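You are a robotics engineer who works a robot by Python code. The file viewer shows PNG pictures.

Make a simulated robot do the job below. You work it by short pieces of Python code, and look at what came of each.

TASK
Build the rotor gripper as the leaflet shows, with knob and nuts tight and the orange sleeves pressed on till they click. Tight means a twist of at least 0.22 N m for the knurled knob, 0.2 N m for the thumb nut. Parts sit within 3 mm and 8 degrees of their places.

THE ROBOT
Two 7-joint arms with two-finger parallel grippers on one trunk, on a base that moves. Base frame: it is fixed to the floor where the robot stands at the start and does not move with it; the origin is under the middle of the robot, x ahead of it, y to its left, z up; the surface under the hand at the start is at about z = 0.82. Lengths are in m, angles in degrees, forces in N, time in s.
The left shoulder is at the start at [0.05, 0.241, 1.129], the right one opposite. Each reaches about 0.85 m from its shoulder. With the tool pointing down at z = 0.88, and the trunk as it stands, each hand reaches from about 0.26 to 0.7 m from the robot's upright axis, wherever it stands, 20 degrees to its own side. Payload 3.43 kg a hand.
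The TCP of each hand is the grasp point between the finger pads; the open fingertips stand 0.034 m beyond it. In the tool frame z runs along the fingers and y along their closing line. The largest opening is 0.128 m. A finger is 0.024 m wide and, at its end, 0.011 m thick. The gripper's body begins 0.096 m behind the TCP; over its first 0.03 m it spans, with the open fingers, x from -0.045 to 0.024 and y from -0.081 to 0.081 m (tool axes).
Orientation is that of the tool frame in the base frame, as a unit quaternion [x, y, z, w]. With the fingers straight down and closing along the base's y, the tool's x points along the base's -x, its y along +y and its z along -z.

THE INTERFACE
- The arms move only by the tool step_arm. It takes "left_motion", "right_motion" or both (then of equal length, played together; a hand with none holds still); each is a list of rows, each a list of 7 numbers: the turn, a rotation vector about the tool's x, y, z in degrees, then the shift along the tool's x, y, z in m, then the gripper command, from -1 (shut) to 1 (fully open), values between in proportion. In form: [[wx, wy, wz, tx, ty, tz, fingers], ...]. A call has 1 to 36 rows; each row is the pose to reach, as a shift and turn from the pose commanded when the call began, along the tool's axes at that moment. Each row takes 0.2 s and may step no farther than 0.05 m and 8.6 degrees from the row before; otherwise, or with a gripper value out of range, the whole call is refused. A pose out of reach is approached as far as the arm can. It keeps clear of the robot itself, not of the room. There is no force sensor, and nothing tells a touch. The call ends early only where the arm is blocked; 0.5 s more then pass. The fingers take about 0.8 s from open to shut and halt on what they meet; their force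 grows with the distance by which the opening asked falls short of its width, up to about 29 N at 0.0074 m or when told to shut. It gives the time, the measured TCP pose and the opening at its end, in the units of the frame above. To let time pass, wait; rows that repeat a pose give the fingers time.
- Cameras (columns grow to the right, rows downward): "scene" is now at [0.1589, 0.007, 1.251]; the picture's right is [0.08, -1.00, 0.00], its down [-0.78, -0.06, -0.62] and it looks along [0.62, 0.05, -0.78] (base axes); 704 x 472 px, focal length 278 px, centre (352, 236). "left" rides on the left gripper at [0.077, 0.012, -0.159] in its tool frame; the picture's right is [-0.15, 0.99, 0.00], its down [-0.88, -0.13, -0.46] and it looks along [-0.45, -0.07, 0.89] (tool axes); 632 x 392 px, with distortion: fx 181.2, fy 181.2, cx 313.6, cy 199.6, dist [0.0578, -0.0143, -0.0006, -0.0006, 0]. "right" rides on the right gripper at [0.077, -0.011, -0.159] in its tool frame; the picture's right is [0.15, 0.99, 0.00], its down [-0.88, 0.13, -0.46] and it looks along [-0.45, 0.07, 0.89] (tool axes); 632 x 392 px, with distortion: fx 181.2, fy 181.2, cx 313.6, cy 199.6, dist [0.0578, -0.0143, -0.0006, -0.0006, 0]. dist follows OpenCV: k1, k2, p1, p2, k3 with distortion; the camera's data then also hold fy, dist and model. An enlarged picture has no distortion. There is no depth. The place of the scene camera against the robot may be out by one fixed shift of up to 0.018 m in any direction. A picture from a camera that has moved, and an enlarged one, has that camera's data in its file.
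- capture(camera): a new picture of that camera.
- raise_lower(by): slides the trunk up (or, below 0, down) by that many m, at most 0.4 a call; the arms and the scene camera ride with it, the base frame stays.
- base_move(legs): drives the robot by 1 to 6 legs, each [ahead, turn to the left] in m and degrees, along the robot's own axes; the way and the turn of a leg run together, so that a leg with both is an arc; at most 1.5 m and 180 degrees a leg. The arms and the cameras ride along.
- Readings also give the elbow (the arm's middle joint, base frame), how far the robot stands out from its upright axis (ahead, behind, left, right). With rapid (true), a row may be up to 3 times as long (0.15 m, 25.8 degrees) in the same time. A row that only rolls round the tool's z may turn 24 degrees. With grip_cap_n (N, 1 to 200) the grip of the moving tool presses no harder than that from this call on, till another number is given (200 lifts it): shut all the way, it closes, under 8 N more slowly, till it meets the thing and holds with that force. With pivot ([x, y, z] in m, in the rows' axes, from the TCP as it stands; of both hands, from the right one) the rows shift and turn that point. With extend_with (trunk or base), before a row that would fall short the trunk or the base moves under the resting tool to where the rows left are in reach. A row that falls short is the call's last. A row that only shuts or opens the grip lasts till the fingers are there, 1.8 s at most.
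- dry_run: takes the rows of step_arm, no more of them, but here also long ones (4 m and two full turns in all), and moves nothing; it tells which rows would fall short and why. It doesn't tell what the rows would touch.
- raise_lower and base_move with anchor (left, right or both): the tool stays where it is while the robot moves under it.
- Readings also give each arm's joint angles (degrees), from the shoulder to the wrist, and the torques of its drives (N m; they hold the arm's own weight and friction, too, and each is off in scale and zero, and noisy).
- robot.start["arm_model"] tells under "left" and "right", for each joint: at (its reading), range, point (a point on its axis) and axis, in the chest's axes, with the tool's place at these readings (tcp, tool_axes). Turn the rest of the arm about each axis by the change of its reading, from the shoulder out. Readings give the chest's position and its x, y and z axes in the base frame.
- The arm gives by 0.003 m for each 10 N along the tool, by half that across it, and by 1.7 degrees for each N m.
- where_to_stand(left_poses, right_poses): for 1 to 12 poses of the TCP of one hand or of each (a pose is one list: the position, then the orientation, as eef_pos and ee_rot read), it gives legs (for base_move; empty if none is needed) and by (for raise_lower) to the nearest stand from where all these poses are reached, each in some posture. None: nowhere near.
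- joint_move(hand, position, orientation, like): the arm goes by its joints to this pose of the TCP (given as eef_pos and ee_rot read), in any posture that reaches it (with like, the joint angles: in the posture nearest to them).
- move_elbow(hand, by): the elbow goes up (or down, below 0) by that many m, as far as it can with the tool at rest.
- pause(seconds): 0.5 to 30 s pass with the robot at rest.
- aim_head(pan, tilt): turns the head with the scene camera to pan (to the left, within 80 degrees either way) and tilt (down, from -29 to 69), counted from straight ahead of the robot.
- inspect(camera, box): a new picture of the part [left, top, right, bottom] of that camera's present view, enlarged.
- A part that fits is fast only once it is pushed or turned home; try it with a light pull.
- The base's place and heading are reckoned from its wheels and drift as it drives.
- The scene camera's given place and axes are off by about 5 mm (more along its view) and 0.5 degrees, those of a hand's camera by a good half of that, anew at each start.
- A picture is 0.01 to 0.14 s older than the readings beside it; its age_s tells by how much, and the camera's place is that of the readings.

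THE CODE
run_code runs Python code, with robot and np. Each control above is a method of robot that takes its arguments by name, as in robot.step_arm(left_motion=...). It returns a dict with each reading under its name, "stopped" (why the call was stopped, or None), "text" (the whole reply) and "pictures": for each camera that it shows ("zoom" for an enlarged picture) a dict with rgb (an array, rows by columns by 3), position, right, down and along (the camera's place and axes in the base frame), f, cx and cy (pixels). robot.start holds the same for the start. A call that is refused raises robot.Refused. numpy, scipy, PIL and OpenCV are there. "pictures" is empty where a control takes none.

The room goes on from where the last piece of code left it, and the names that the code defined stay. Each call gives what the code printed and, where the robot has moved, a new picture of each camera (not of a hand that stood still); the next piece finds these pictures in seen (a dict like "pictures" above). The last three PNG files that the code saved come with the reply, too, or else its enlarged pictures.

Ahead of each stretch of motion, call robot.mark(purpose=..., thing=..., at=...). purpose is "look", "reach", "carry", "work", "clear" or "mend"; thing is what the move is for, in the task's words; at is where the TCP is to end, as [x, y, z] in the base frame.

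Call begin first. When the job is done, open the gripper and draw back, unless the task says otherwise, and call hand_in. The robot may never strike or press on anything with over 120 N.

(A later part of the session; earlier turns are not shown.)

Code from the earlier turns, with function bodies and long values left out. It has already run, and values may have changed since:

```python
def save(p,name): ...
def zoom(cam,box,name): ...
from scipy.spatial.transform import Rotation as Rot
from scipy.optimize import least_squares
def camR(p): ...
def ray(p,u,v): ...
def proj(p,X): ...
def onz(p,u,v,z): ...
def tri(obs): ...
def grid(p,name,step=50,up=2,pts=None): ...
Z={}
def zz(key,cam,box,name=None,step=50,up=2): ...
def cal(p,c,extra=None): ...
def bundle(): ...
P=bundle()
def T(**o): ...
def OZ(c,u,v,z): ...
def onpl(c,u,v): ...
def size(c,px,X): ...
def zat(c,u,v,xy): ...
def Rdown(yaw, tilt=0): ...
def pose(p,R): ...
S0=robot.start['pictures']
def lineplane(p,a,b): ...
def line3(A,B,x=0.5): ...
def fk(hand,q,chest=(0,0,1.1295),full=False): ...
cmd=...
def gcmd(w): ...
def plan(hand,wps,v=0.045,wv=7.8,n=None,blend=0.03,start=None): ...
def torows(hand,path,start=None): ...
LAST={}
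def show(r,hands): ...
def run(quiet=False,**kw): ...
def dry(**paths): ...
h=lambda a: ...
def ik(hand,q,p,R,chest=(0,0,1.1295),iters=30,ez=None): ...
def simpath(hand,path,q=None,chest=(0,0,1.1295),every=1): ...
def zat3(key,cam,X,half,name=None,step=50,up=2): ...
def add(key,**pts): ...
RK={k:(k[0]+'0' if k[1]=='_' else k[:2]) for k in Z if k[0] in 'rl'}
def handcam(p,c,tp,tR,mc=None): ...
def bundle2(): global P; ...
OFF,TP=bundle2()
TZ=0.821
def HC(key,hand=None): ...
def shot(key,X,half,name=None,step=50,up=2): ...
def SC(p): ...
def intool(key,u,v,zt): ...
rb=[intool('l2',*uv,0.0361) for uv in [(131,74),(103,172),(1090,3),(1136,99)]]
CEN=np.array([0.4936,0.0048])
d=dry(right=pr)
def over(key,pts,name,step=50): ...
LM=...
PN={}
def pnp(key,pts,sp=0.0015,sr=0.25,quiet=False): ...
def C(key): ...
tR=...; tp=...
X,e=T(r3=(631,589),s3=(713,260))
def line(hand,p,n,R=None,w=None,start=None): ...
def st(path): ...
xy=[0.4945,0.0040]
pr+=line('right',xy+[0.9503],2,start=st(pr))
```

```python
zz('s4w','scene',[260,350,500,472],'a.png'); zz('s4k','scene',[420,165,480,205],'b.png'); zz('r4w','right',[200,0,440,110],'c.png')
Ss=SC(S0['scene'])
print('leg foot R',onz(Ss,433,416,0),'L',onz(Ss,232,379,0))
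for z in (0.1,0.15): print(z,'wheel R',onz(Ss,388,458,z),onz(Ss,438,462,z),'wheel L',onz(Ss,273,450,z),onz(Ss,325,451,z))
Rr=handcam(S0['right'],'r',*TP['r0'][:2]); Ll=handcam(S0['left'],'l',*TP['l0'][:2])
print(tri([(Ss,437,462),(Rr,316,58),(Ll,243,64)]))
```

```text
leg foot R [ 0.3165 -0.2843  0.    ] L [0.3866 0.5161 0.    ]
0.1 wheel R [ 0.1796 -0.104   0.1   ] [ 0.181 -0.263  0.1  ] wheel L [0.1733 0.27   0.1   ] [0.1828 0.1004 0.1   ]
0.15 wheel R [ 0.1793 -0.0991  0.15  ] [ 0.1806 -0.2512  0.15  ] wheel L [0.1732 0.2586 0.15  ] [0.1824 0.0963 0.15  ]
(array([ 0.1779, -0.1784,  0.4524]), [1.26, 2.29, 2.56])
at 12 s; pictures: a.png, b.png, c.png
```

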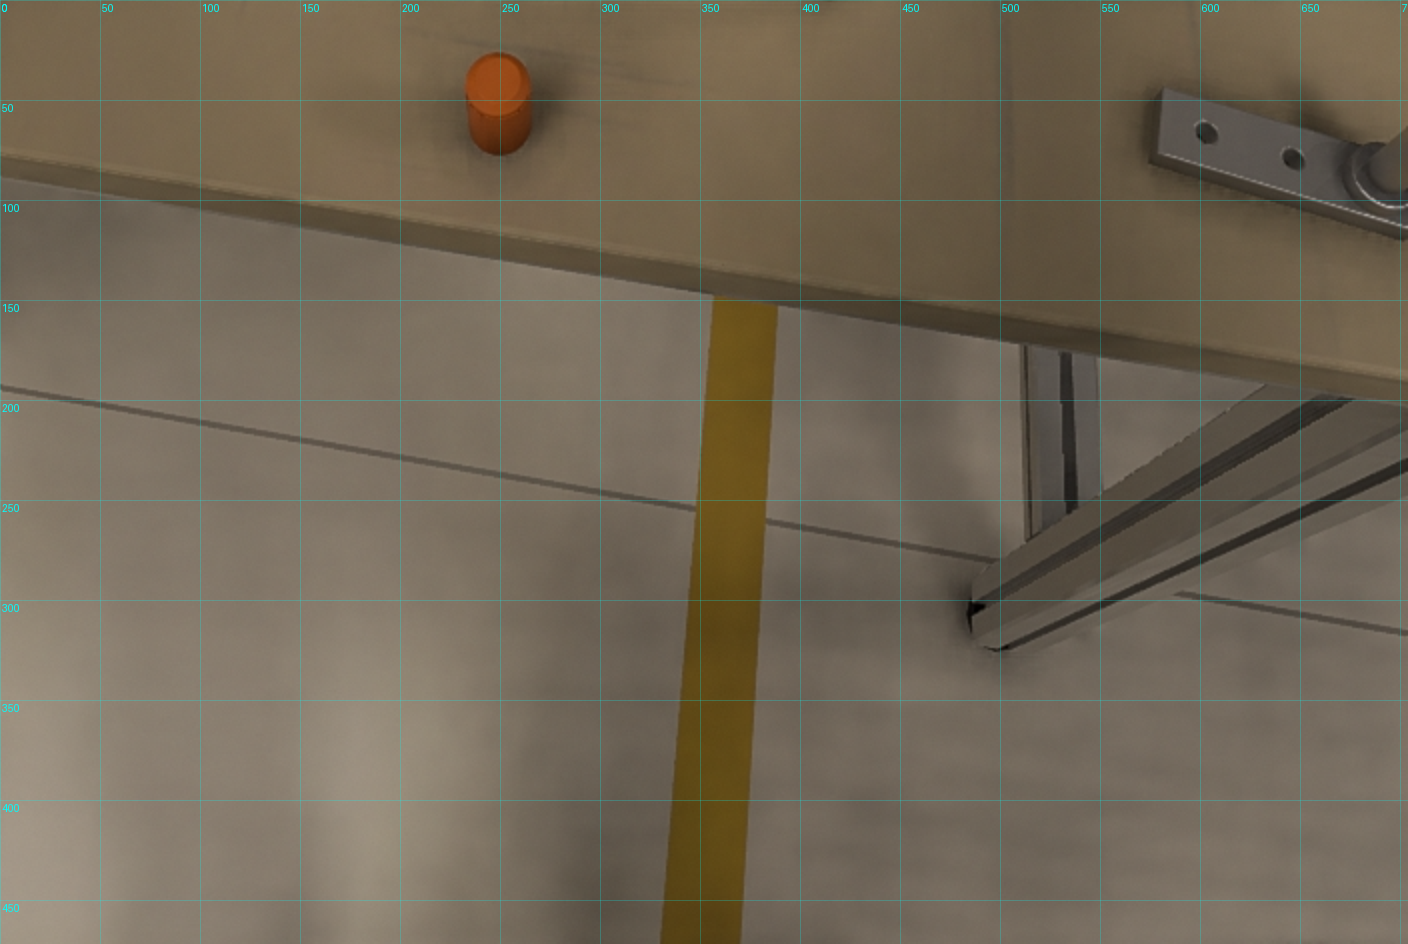

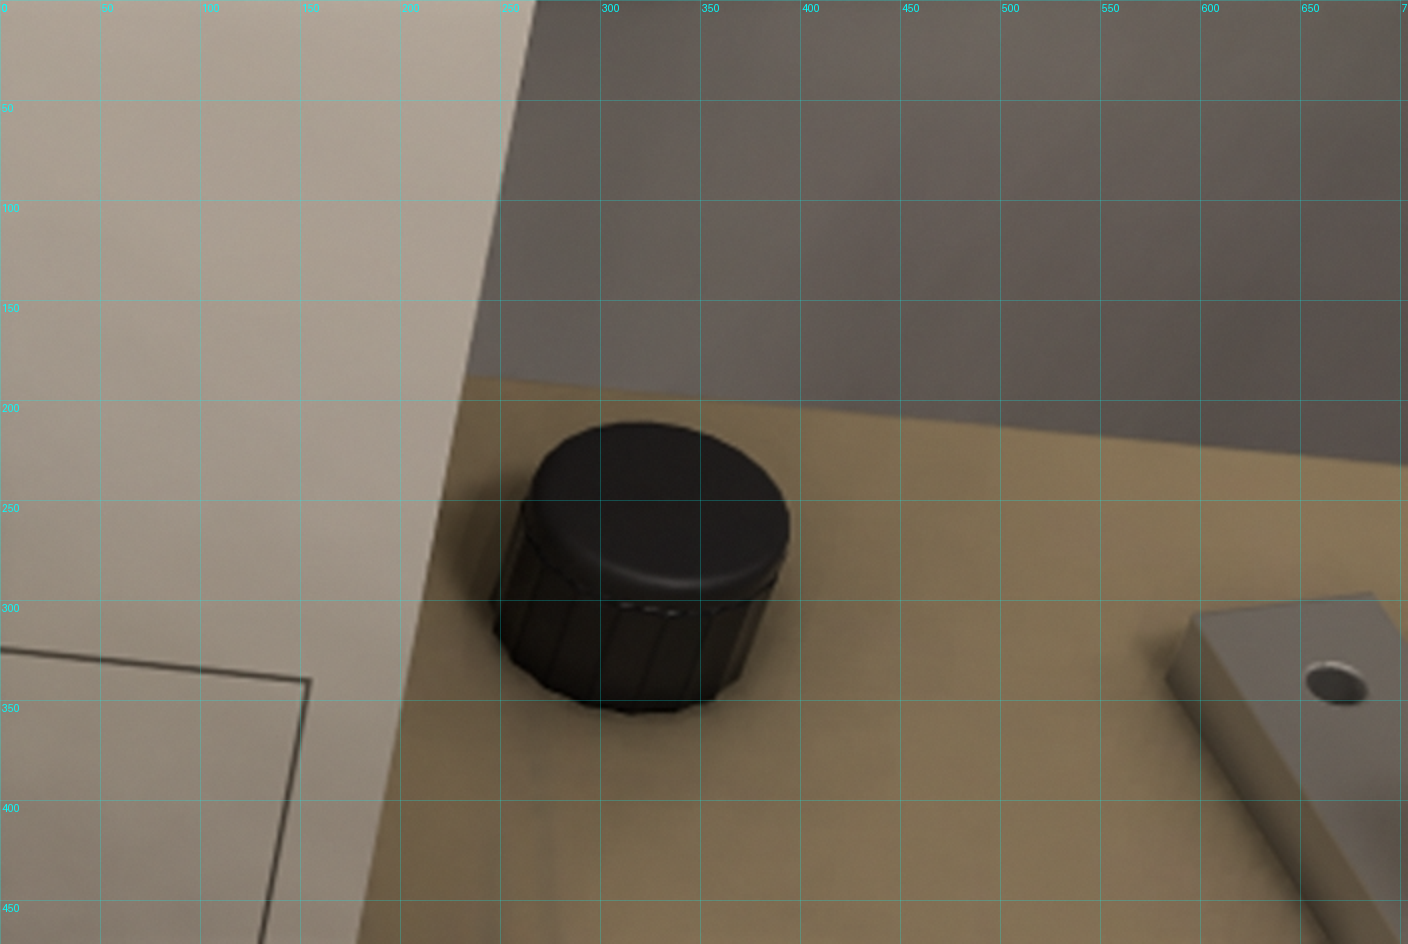

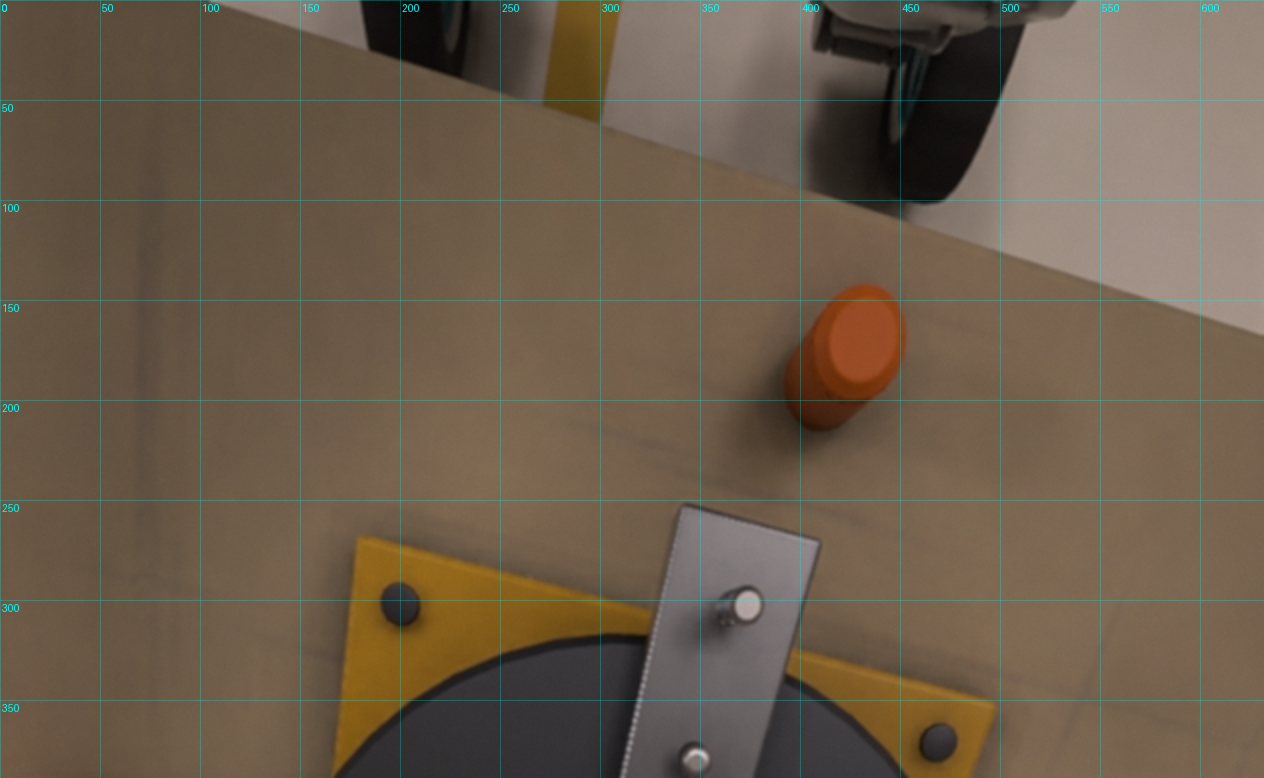

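```python
def circ(c,r,n=48,R=None):
    a=np.linspace(0,2*np.pi,n,endpoint=False); v=np.stack([r*np.cos(a),r*np.sin(a),0*a],1)
    return np.array(c)+(v if R is None else R.apply(v))
kb=OZ('s4k',620,622,TZ); print(kb)
def zat(c,u,v,xy):
    o,d=ray(C(c),u/2,v/2); t=((np.array(xy[:2])-o[:2])@d[:2])/(d[:2]@d[:2]); return o+d*t
kt=zat('s4k',661,503,kb); print(kt)
grid(Z['s4k'],'a.png',50,2,proj(C('s4k'),np.r_[circ(kb,0.0155),circ([kb[0],kb[1],kt[2]],0.0142)]))
print('wall foot',onz(Ss,620,299,0),onz(Ss,700,307,0),onz(Ss,50,223,0))
print('table back',OZ('s4k',470,378,TZ),OZ('s4k',1400,464,TZ))
shot('s4n',[0.765,0.31,0.83],58,'b.png')
shot('s4j',[0.70,-0.26,0.83],58,'c.png')
```

```text
[ 0.7588 -0.2076  0.821 ]
[ 0.7589 -0.2075  0.8391]
wall foot [ 0.8631 -1.2389  0.    ] [ 0.8468 -1.5946  0.    ] [1.137  1.8915 0.    ]
table back [ 0.8014 -0.1956  0.821 ] [ 0.7932 -0.3042  0.821 ]
at 12 s; pictures: a.png, b.png, c.png
```

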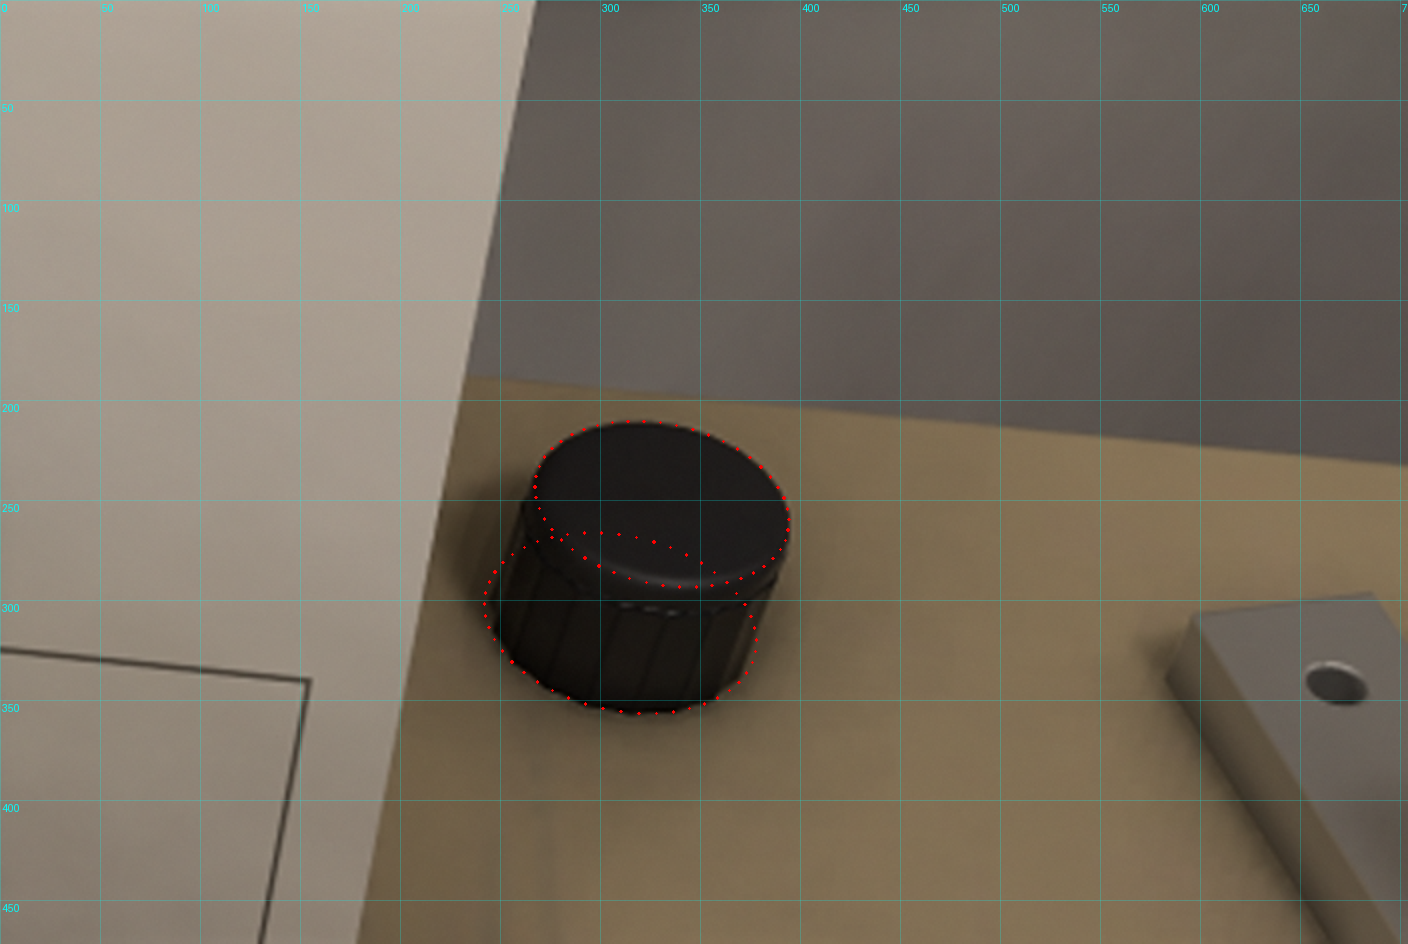

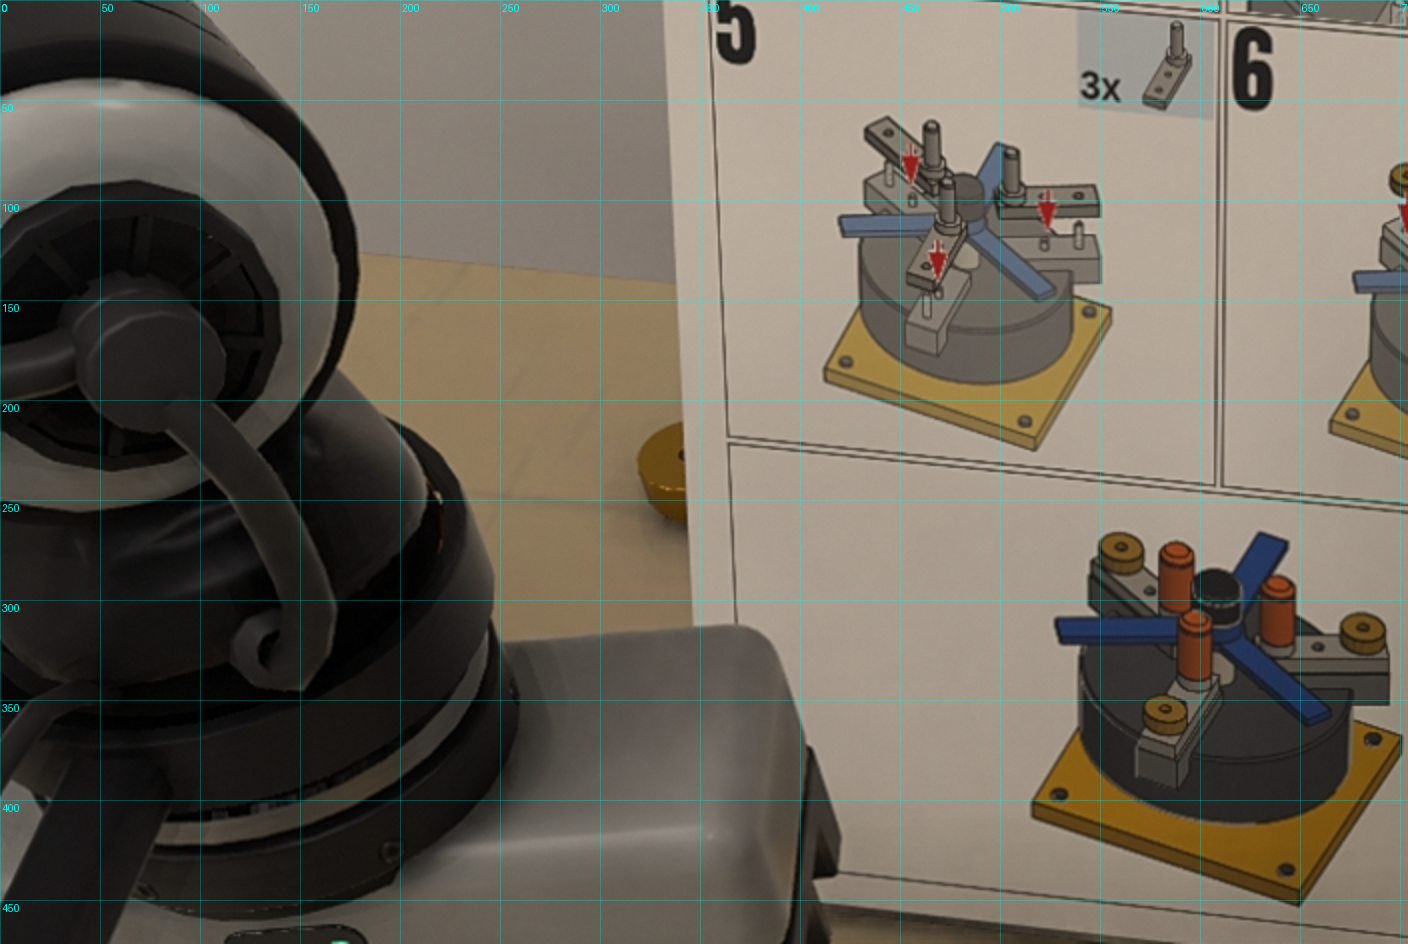

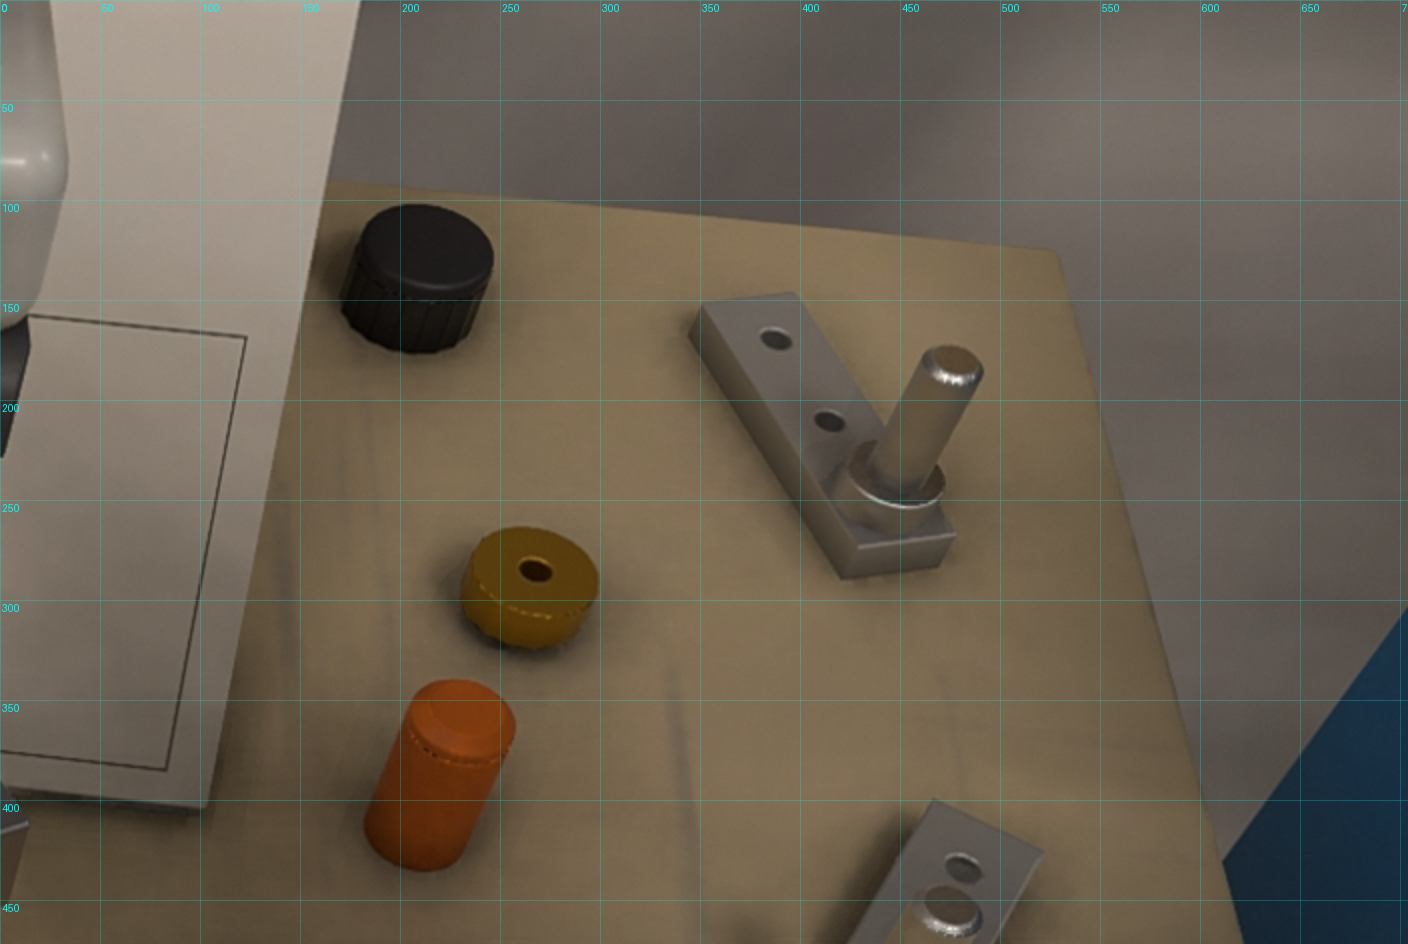

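```python
P['knob']=np.array([0.7585,-0.2078,0.839]); P['nutC']=OZ('l_leaf',1141,399,0.8346); print('nutC',P['nutC'],OZ('s4n',693,456,0.8346))
P['jC_post']=OZ('s4j',953,360,0.871); P['jC_h1']=OZ('s4j',829,420,0.831); P['jC_h2']=OZ('s4j',776,338,0.831); print(P['jC_post'],P['jC_h1'],P['jC_h2'])
print('nutB',OZ('s4j',536,569,0.8346),P['nutB'])
pts=[T(s_leaf=(1101,698),l_leaf=(176,398)),T(s_leaf=(193,617),l_leaf=(1098,353)),T(s_leaf=(632,654),l_leaf=(632,376)),T(s_leaf=(848,789),l_leaf=(407,293)),T(s_leaf=(1063,897),l_leaf=(202,234)),T(s_leaf=(1146,465),l_leaf=(143,599)),T(s_leaf=(863,672),l_leaf=(402,388))]
A=np.array([p[0] for p in pts]); m=A.mean(0); n=np.linalg.svd(A-m)[2][2]
LEAF=np.array([onpl('s_leaf',*uv) for uv in [(139,64),(1238,114),(1081,913),(186,822)]]); print(LEAF)
pts=[]
for k in range(6):
    a=np.radians(-4.7+30+60*k)
    if np.cos(a)<0.2: pts+=[[CEN[0]+0.00577*np.cos(a),CEN[1]+0.00577*np.sin(a),z] for z in np.arange(0.903,0.947,0.003)]
over('s_post',pts,'a.png',0)
```

```text
nutC [0.7663 0.3113 0.8346] [0.7649 0.3103 0.8346]
[ 0.6939 -0.2942  0.871 ] [ 0.7177 -0.289   0.831 ] [ 0.743 -0.283  0.831]
nutB [ 0.6652 -0.2173  0.8346] [ 0.6647 -0.2176  0.8346]
[[ 0.7877  0.2615  1.0866]
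 [ 0.7521 -0.1578  1.0868]
 [ 0.6044 -0.146   0.8268]
 [ 0.6392  0.2743  0.8251]]
at 12 s; pictures: a.png
```

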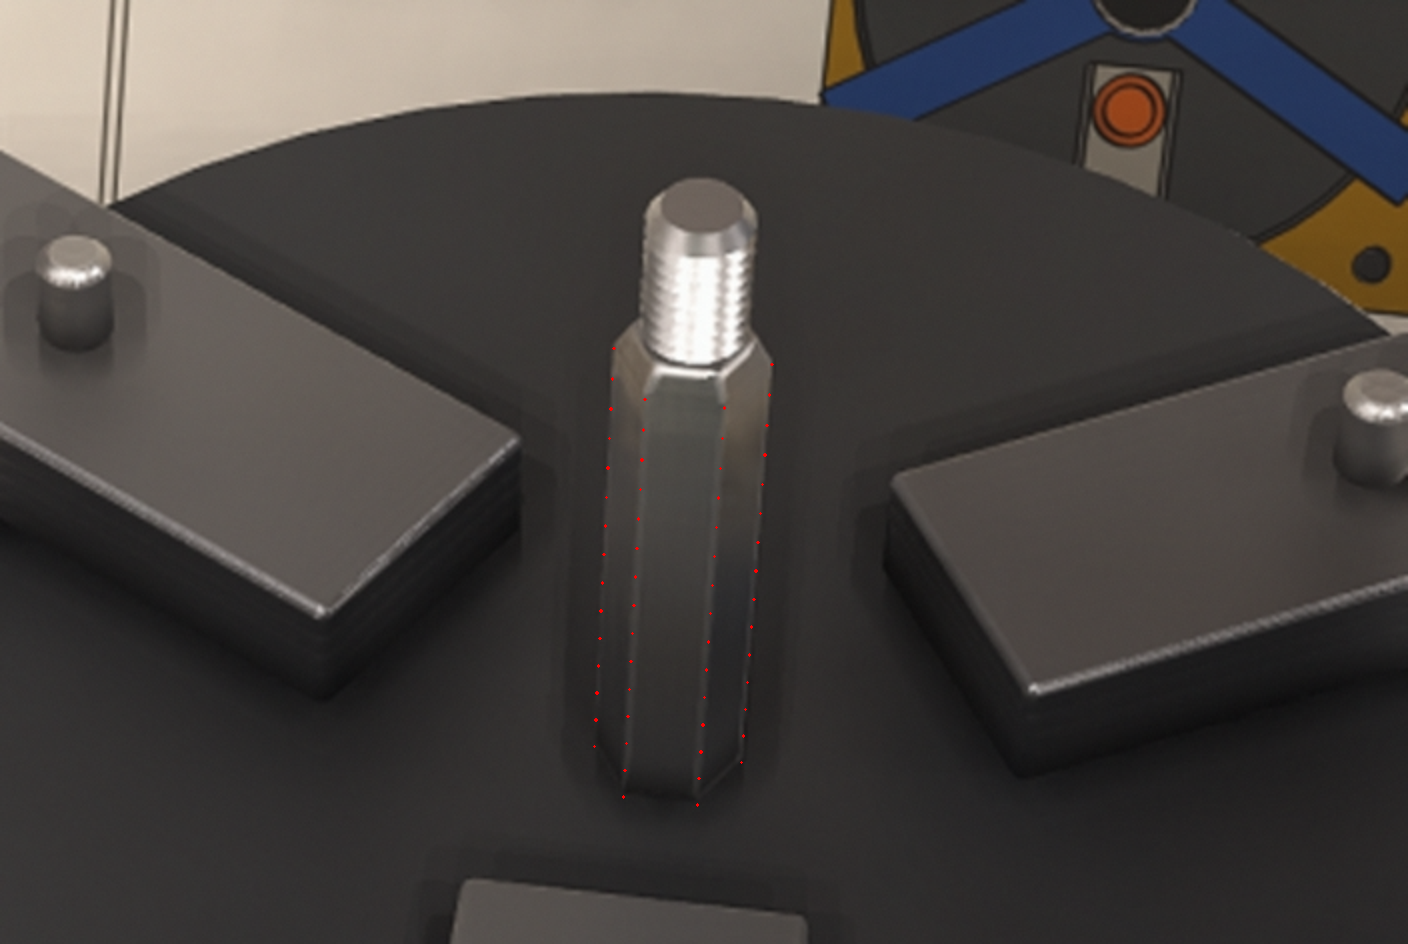

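```python
robot.mark(purpose='clear',thing='white spacer',at=[0.53,-0.24,1.02])
pr=[(cmd['right']['p'],cmd['right']['R'],0.036)]
pr+=plan('right',[([0.4945,0.004,1.025],None,0.04),([0.53,-0.24,1.02],Rdown(70),0.05)],blend=0.02,start=st(pr))
d=dry(right=pr); assert 'every row is in reach' in d['text']
r=run(right=pr)
robot.mark(purpose='carry',thing='blue rotor onto the centre post',at=[0.4951,0.0048,0.974])
pl=plan('left',[([0.4958,0.24,0.985],None,None),([0.4951,0.15,1.02],Rdown(4),None),([0.4951,0.0048,1.02],Rdown(-0.6),None),([0.4951,0.0048,1.005],None,None)],blend=0.02)
d=dry(left=pl); assert 'every row is in reach' in d['text']
r=run(left=pl)
shot('l5',[0.475,0.005,0.94],110); over('l5',LM,'a.png')
shot('s5',[0.4936,0.005,0.95],70); over('s5',LM,'b.png')
shot('l5b',[0.4936,0.005,0.98],53); over('l5b',LM,'c.png')
```

```text
every row is in reach
t 15.6 stopped None
right cmd [ 0.53 -0.24  1.02] read [ 0.5299 -0.2398  1.0197] dR [-0.13  0.19  0.04] open 0.0498 
   q [94.9, 40.8, -91.4, 83.7, 93.4, -92.3, -27.0] tq [16.41, -1.29, 5.67, -0.27, -0.07, -0.09, 0.16] elbow [0.2977, -0.4309, 1.2437] chest [-0.0004, 0.0007, 1.2212]
every row is in reach
t 18.2 stopped None
left cmd [0.4951 0.0048 1.005 ] read [0.4962 0.0028 1.0043] dR [ 0.23 -0.23 -0.26] open 0.029 
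   q [105.5, 7.1, -109.5, 76.1, -70.5, 77.1, -116.3] tq [16.9, 1.73, 4.63, -2.1, -0.14, 0.03, -0.1] elbow [0.3506, 0.2595, 1.2976] chest [-0.0002, -0.0005, 1.2225]
at 18 s; pictures: scene, right, left, a.png, b.png, c.png
```

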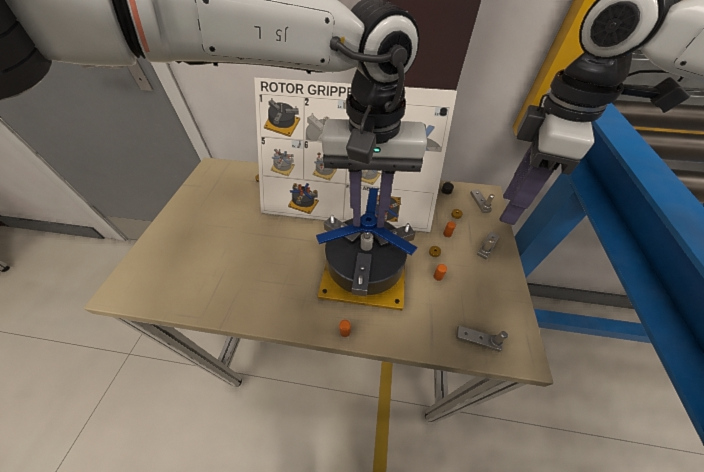

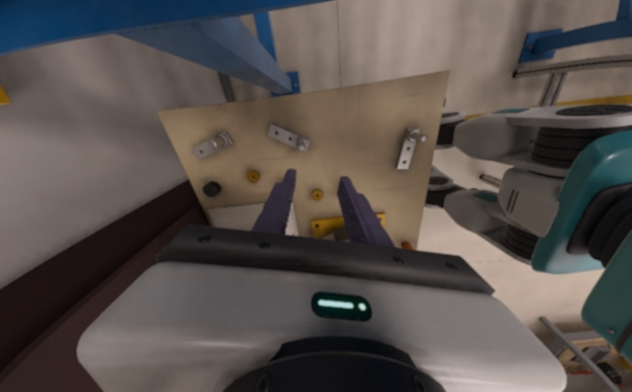

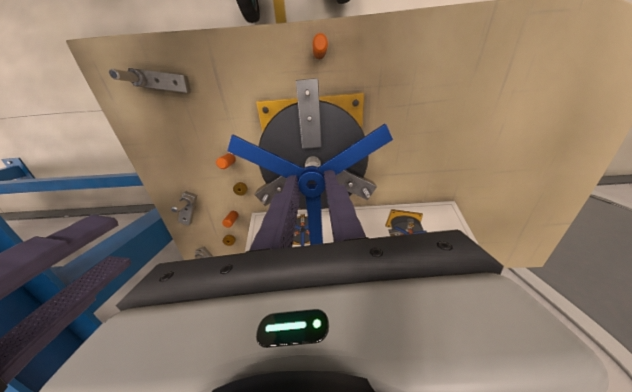

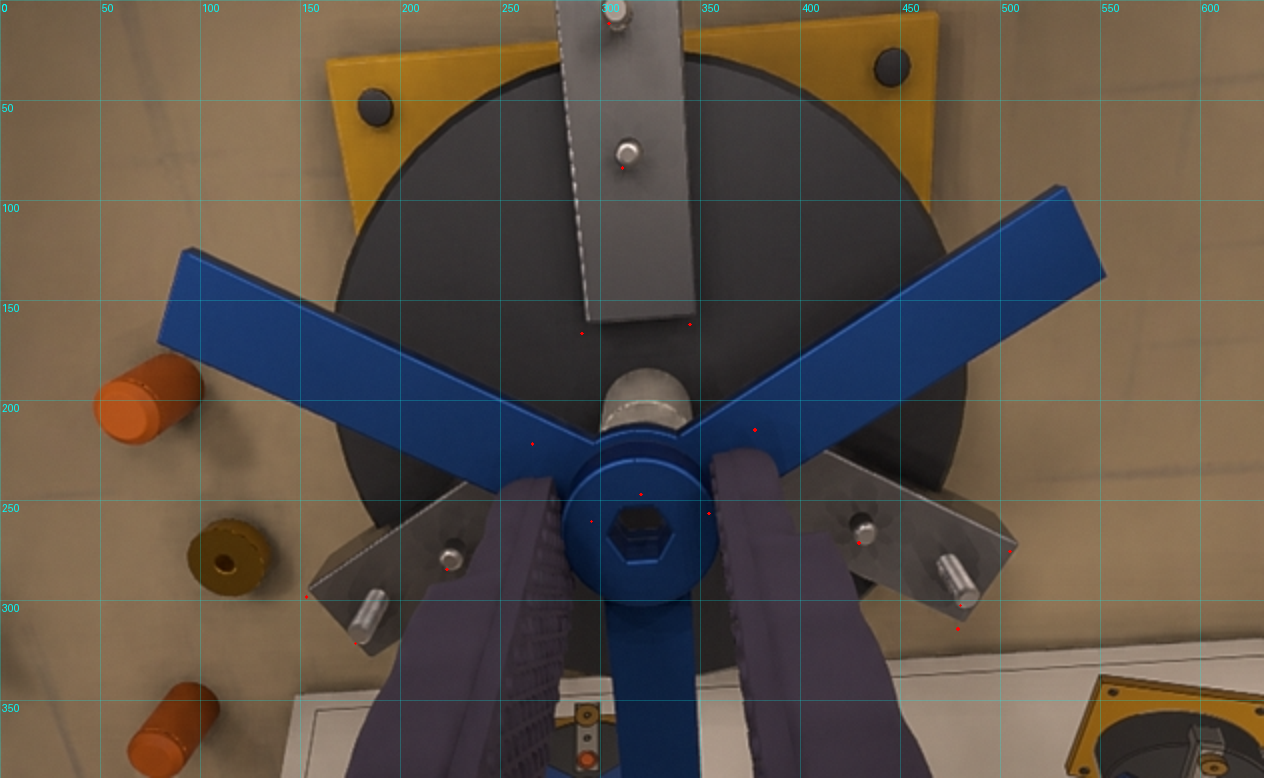

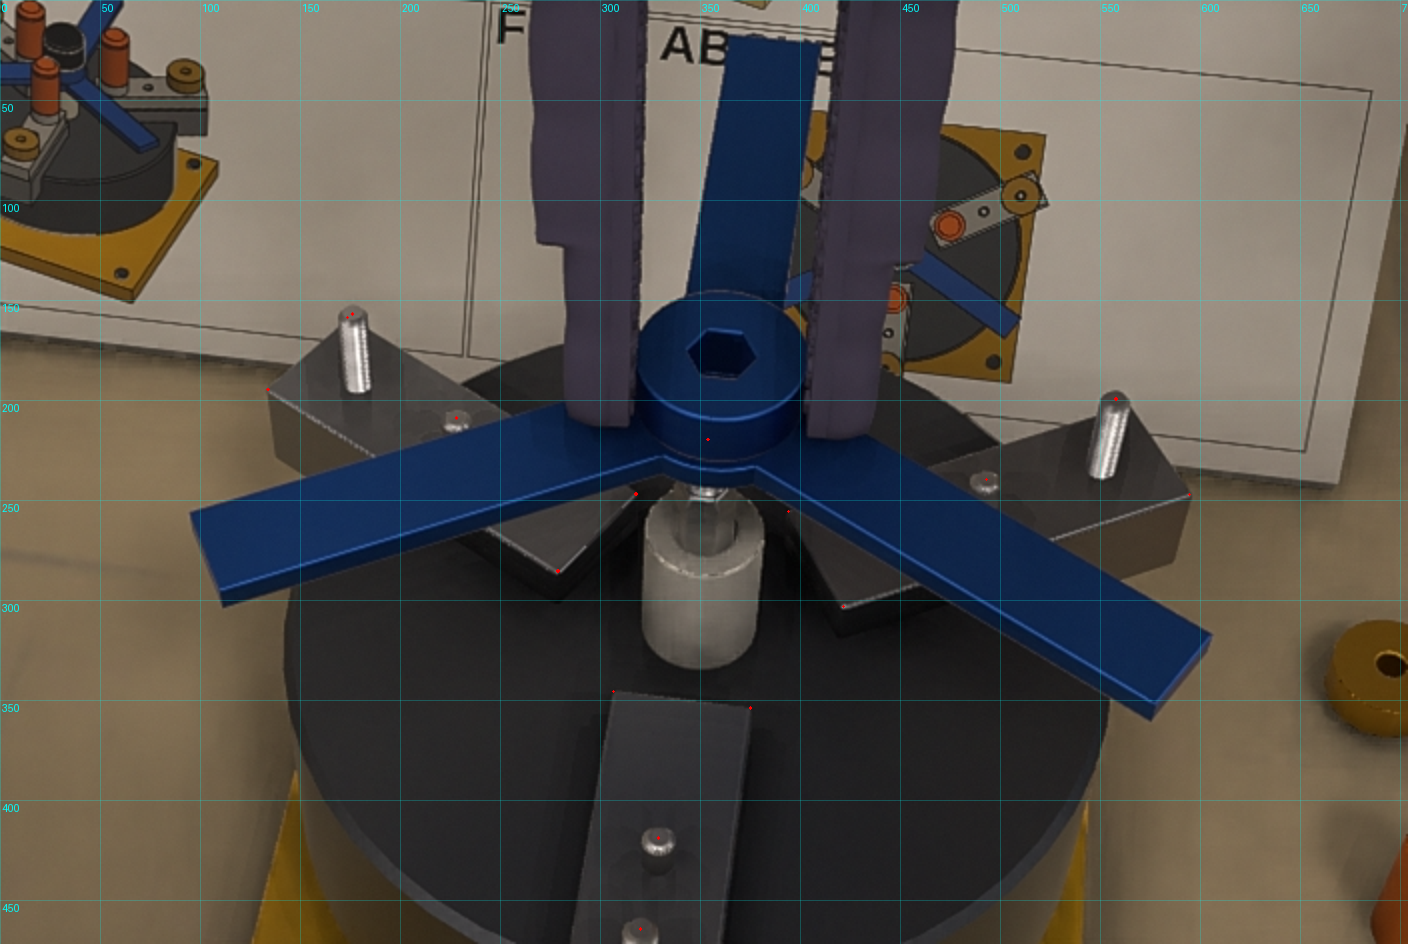

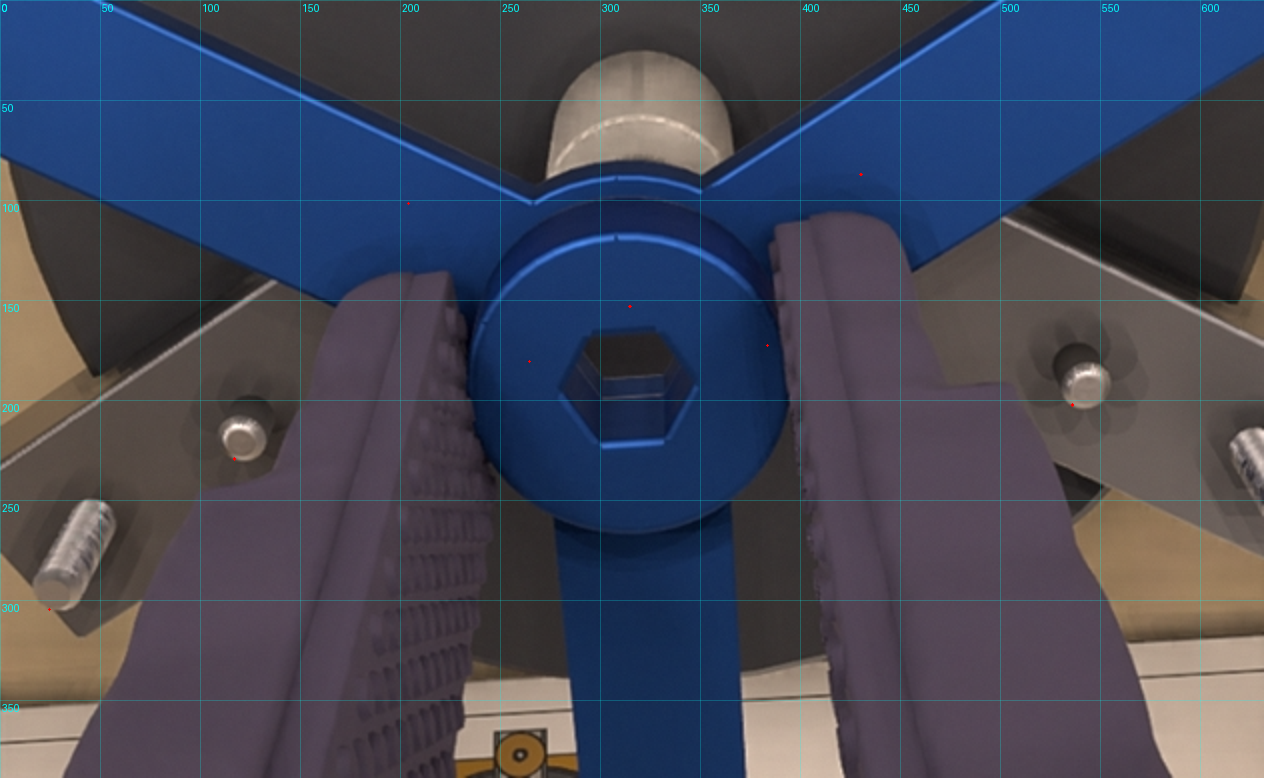

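```python
tp,tR=pnp('l5',dict(F_stud=(615,10),F_pin=(627,154),F_iR=(587,322),F_iL=(695,314),scrR=(375,106),scrL=(892,67),R_on=(309,590),R_pin=(451,560),R_stud=(362,632),L_on=(1018,545),L_pin=(866,533),L_stud=(967,595),L_of=(963,621)),sp=0.003,sr=0.5)
X,e=T(l5=(639,534),s5=(721,353)); print(X,e,'in tool',tR.inv().apply(X-tp))
B=[T(l5=a,s5=b) for a,b in [((183,253),(1154,705)),((158,342),(1212,635)),((1066,188),(222,591)),((1106,276),(191,514))]]
for b in B: print(b)
for i in (0,2):
    v=(B[i][0]+B[i+1][0])/2-X; print(np.degrees(np.arctan2(v[1],v[0])))
print(tp+tR.apply([0.0015,0,0.0247]))
print('FK',fk('left',LAST['r']['left_joint angles'],np.array([0,0,1.2235]))[0])
```

```text
l5 tool off cmd mm [ 1.97 -1.37 -0.1 ] deg [-0.16 -0.25  0.  ] res [0.0, -2.0, 1.0, 1.0, -0.0, 0.0, 1.0, -1.0, 0.0, 2.0, -0.0, -1.0, 1.0, -2.0, -0.0, 0.0, -2.0, 2.0, -2.0, -3.0, -1.0, 1.0, -0.0, 2.0, 1.0, -1.0]
[0.4955 0.0033 0.98  ] [0.2, 0.2] in tool [ 0.0017 -0.0001  0.0248]
(array([ 0.4351, -0.0689,  0.9683]), [0.31, 0.31])
(array([ 0.4493, -0.0789,  0.9687]), [0.12, 0.12])
(array([0.4479, 0.0846, 0.9678]), [0.4, 0.4])
(array([0.4638, 0.0922, 0.9677]), [0.32, 0.32])
-124.61744889568261
114.99013051164103
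[0.4957 0.0034 0.9802]
FK [0.4965 0.0033 1.005 ]
at 18 s; pictures: none, as the robot has not moved
```

```python
xy=[0.4931,0.0063]
pl=line('left',xy+[1.003],1); pl+=line('left',xy+[0.9935],3,start=st(pl))
r=run(left=pl)
print('FK',fk('left',LAST['r']['left_joint angles'],np.array([0,0,1.2235]))[0])
shot('l6',[0.475,0.005,0.94],110); over('l6',LM,'a.png')
shot('s6',[0.4936,0.005,0.95],58); over('s6',LM,'b.png')
```

```text
t 19.5 stopped None
left cmd [0.4931 0.0063 0.9935] read [0.4931 0.0048 0.9931] dR [ 0.34 -0.35 -0.14] open 0.029 
   q [104.8, 7.8, -110.1, 77.8, -71.5, 75.7, -115.4] tq [16.19, 1.31, 4.52, -2.24, -0.09, 0.26, -0.11] elbow [0.352, 0.2643, 1.2935] chest [-0.0002, -0.0006, 1.2224]
FK [0.4929 0.0056 0.9944]
at 19 s; pictures: scene, left, a.png, b.png
```

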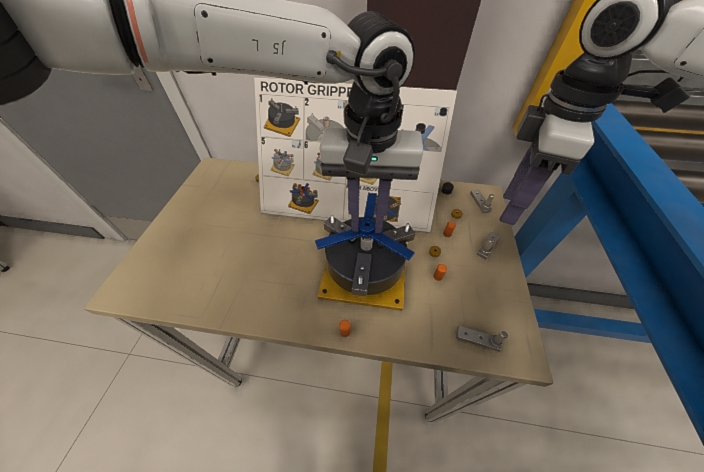

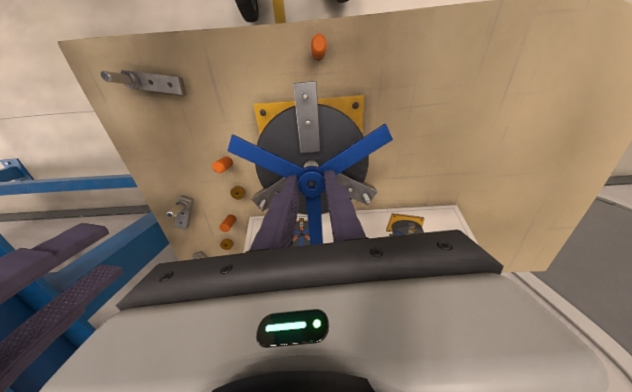

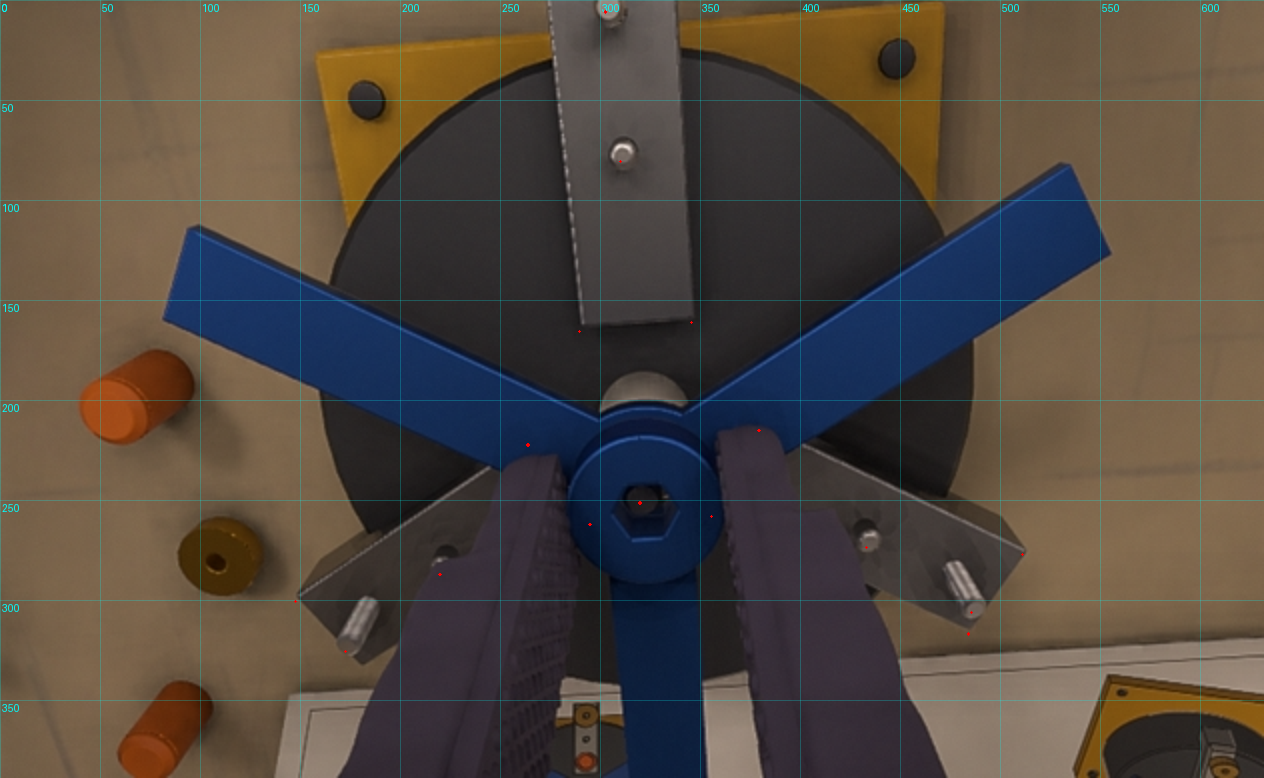

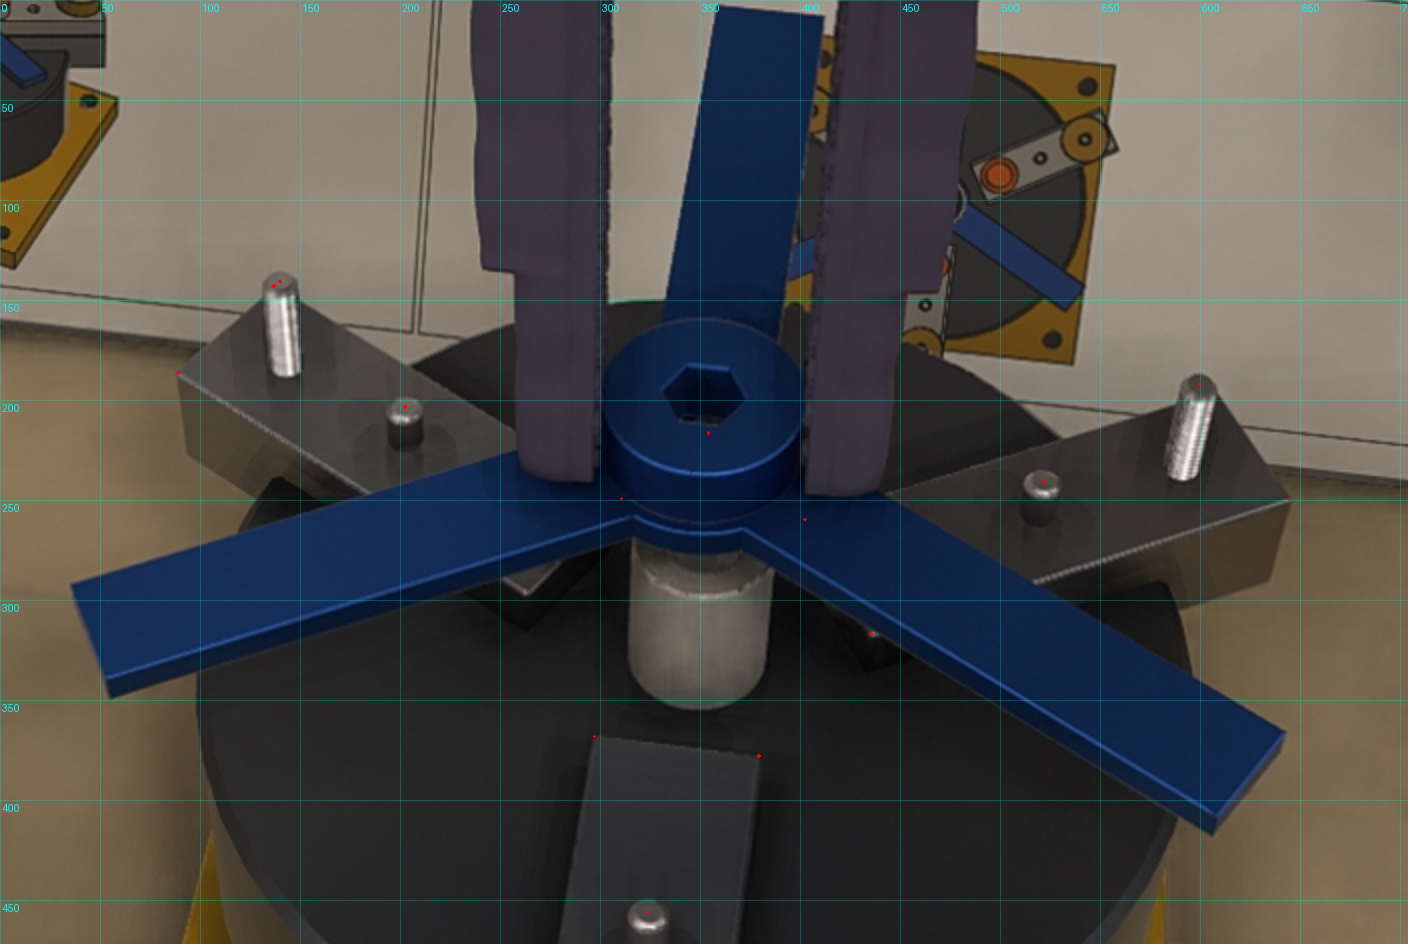

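```python
tp,tR=pnp('l6',dict(F_stud=(608,8),F_pin=(622,153),F_iR=(582,325),F_iL=(693,318),scrR=(366,99),scrL=(897,58),R_on=(298,596),R_stud=(350,643),L_on=(1026,550),L_pin=(869,540),L_stud=(975,609),L_of=(971,629)),sp=0.003,sr=0.5)
X,e=T(l6=(645,512),s6=(703,395)); print(X,e,'in tool',tR.inv().apply(X-tp))
print(tp+tR.apply([0.0016,0,0.0247]))
```

```text
l6 tool off cmd mm [ 0.6  -0.37  0.37] deg [-0.27 -0.37 -0.03] res [-0.0, -3.0, 1.0, 2.0, -0.0, 1.0, 1.0, -1.0, 0.0, 1.0, 0.0, -0.0, 1.0, -1.0, -2.0, 3.0, -1.0, -0.0, 0.0, 2.0, -1.0, -1.0, -0.0, -0.0]
[0.4924 0.0058 0.9689] [0.12, 0.12] in tool [ 0.0014 -0.      0.025 ]
[0.4923 0.0058 0.9692]
at 19 s; pictures: none, as the robot has not moved
```

```python
xy=[0.4941,0.0054]
pl=line('left',xy+[0.991],1); pl+=line('left',xy+[0.983],3,start=st(pl)); pl+=line('left',xy+[0.9732],2,start=st(pl))
r=run(left=pl)
print('FK',fk('left',LAST['r']['left_joint angles'],np.array([0,0,1.2235]))[0])
shot('l7',[0.475,0.005,0.94],110); over('l7',LM,'a.png')
shot('s7',[0.4936,0.005,0.94],62); over('s7',LM+[[0.4936,0.0048,0.949]],'b.png')
```

```text
t 21.0 stopped None
left cmd [0.4941 0.0054 0.9732] read [0.495  0.005  0.9737] dR [ 0.23 -0.23 -0.14] open 0.029 
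   q [102.7, 7.2, -111.1, 76.9, -72.8, 74.3, -115.4] tq [15.09, 0.85, 3.88, -1.63, -0.21, -0.15, -0.02] elbow [0.3551, 0.2582, 1.2847] chest [-0.0005, -0.0005, 1.2225]
FK [0.4947 0.0057 0.9741]
at 21 s; pictures: scene, left, a.png, b.png
```

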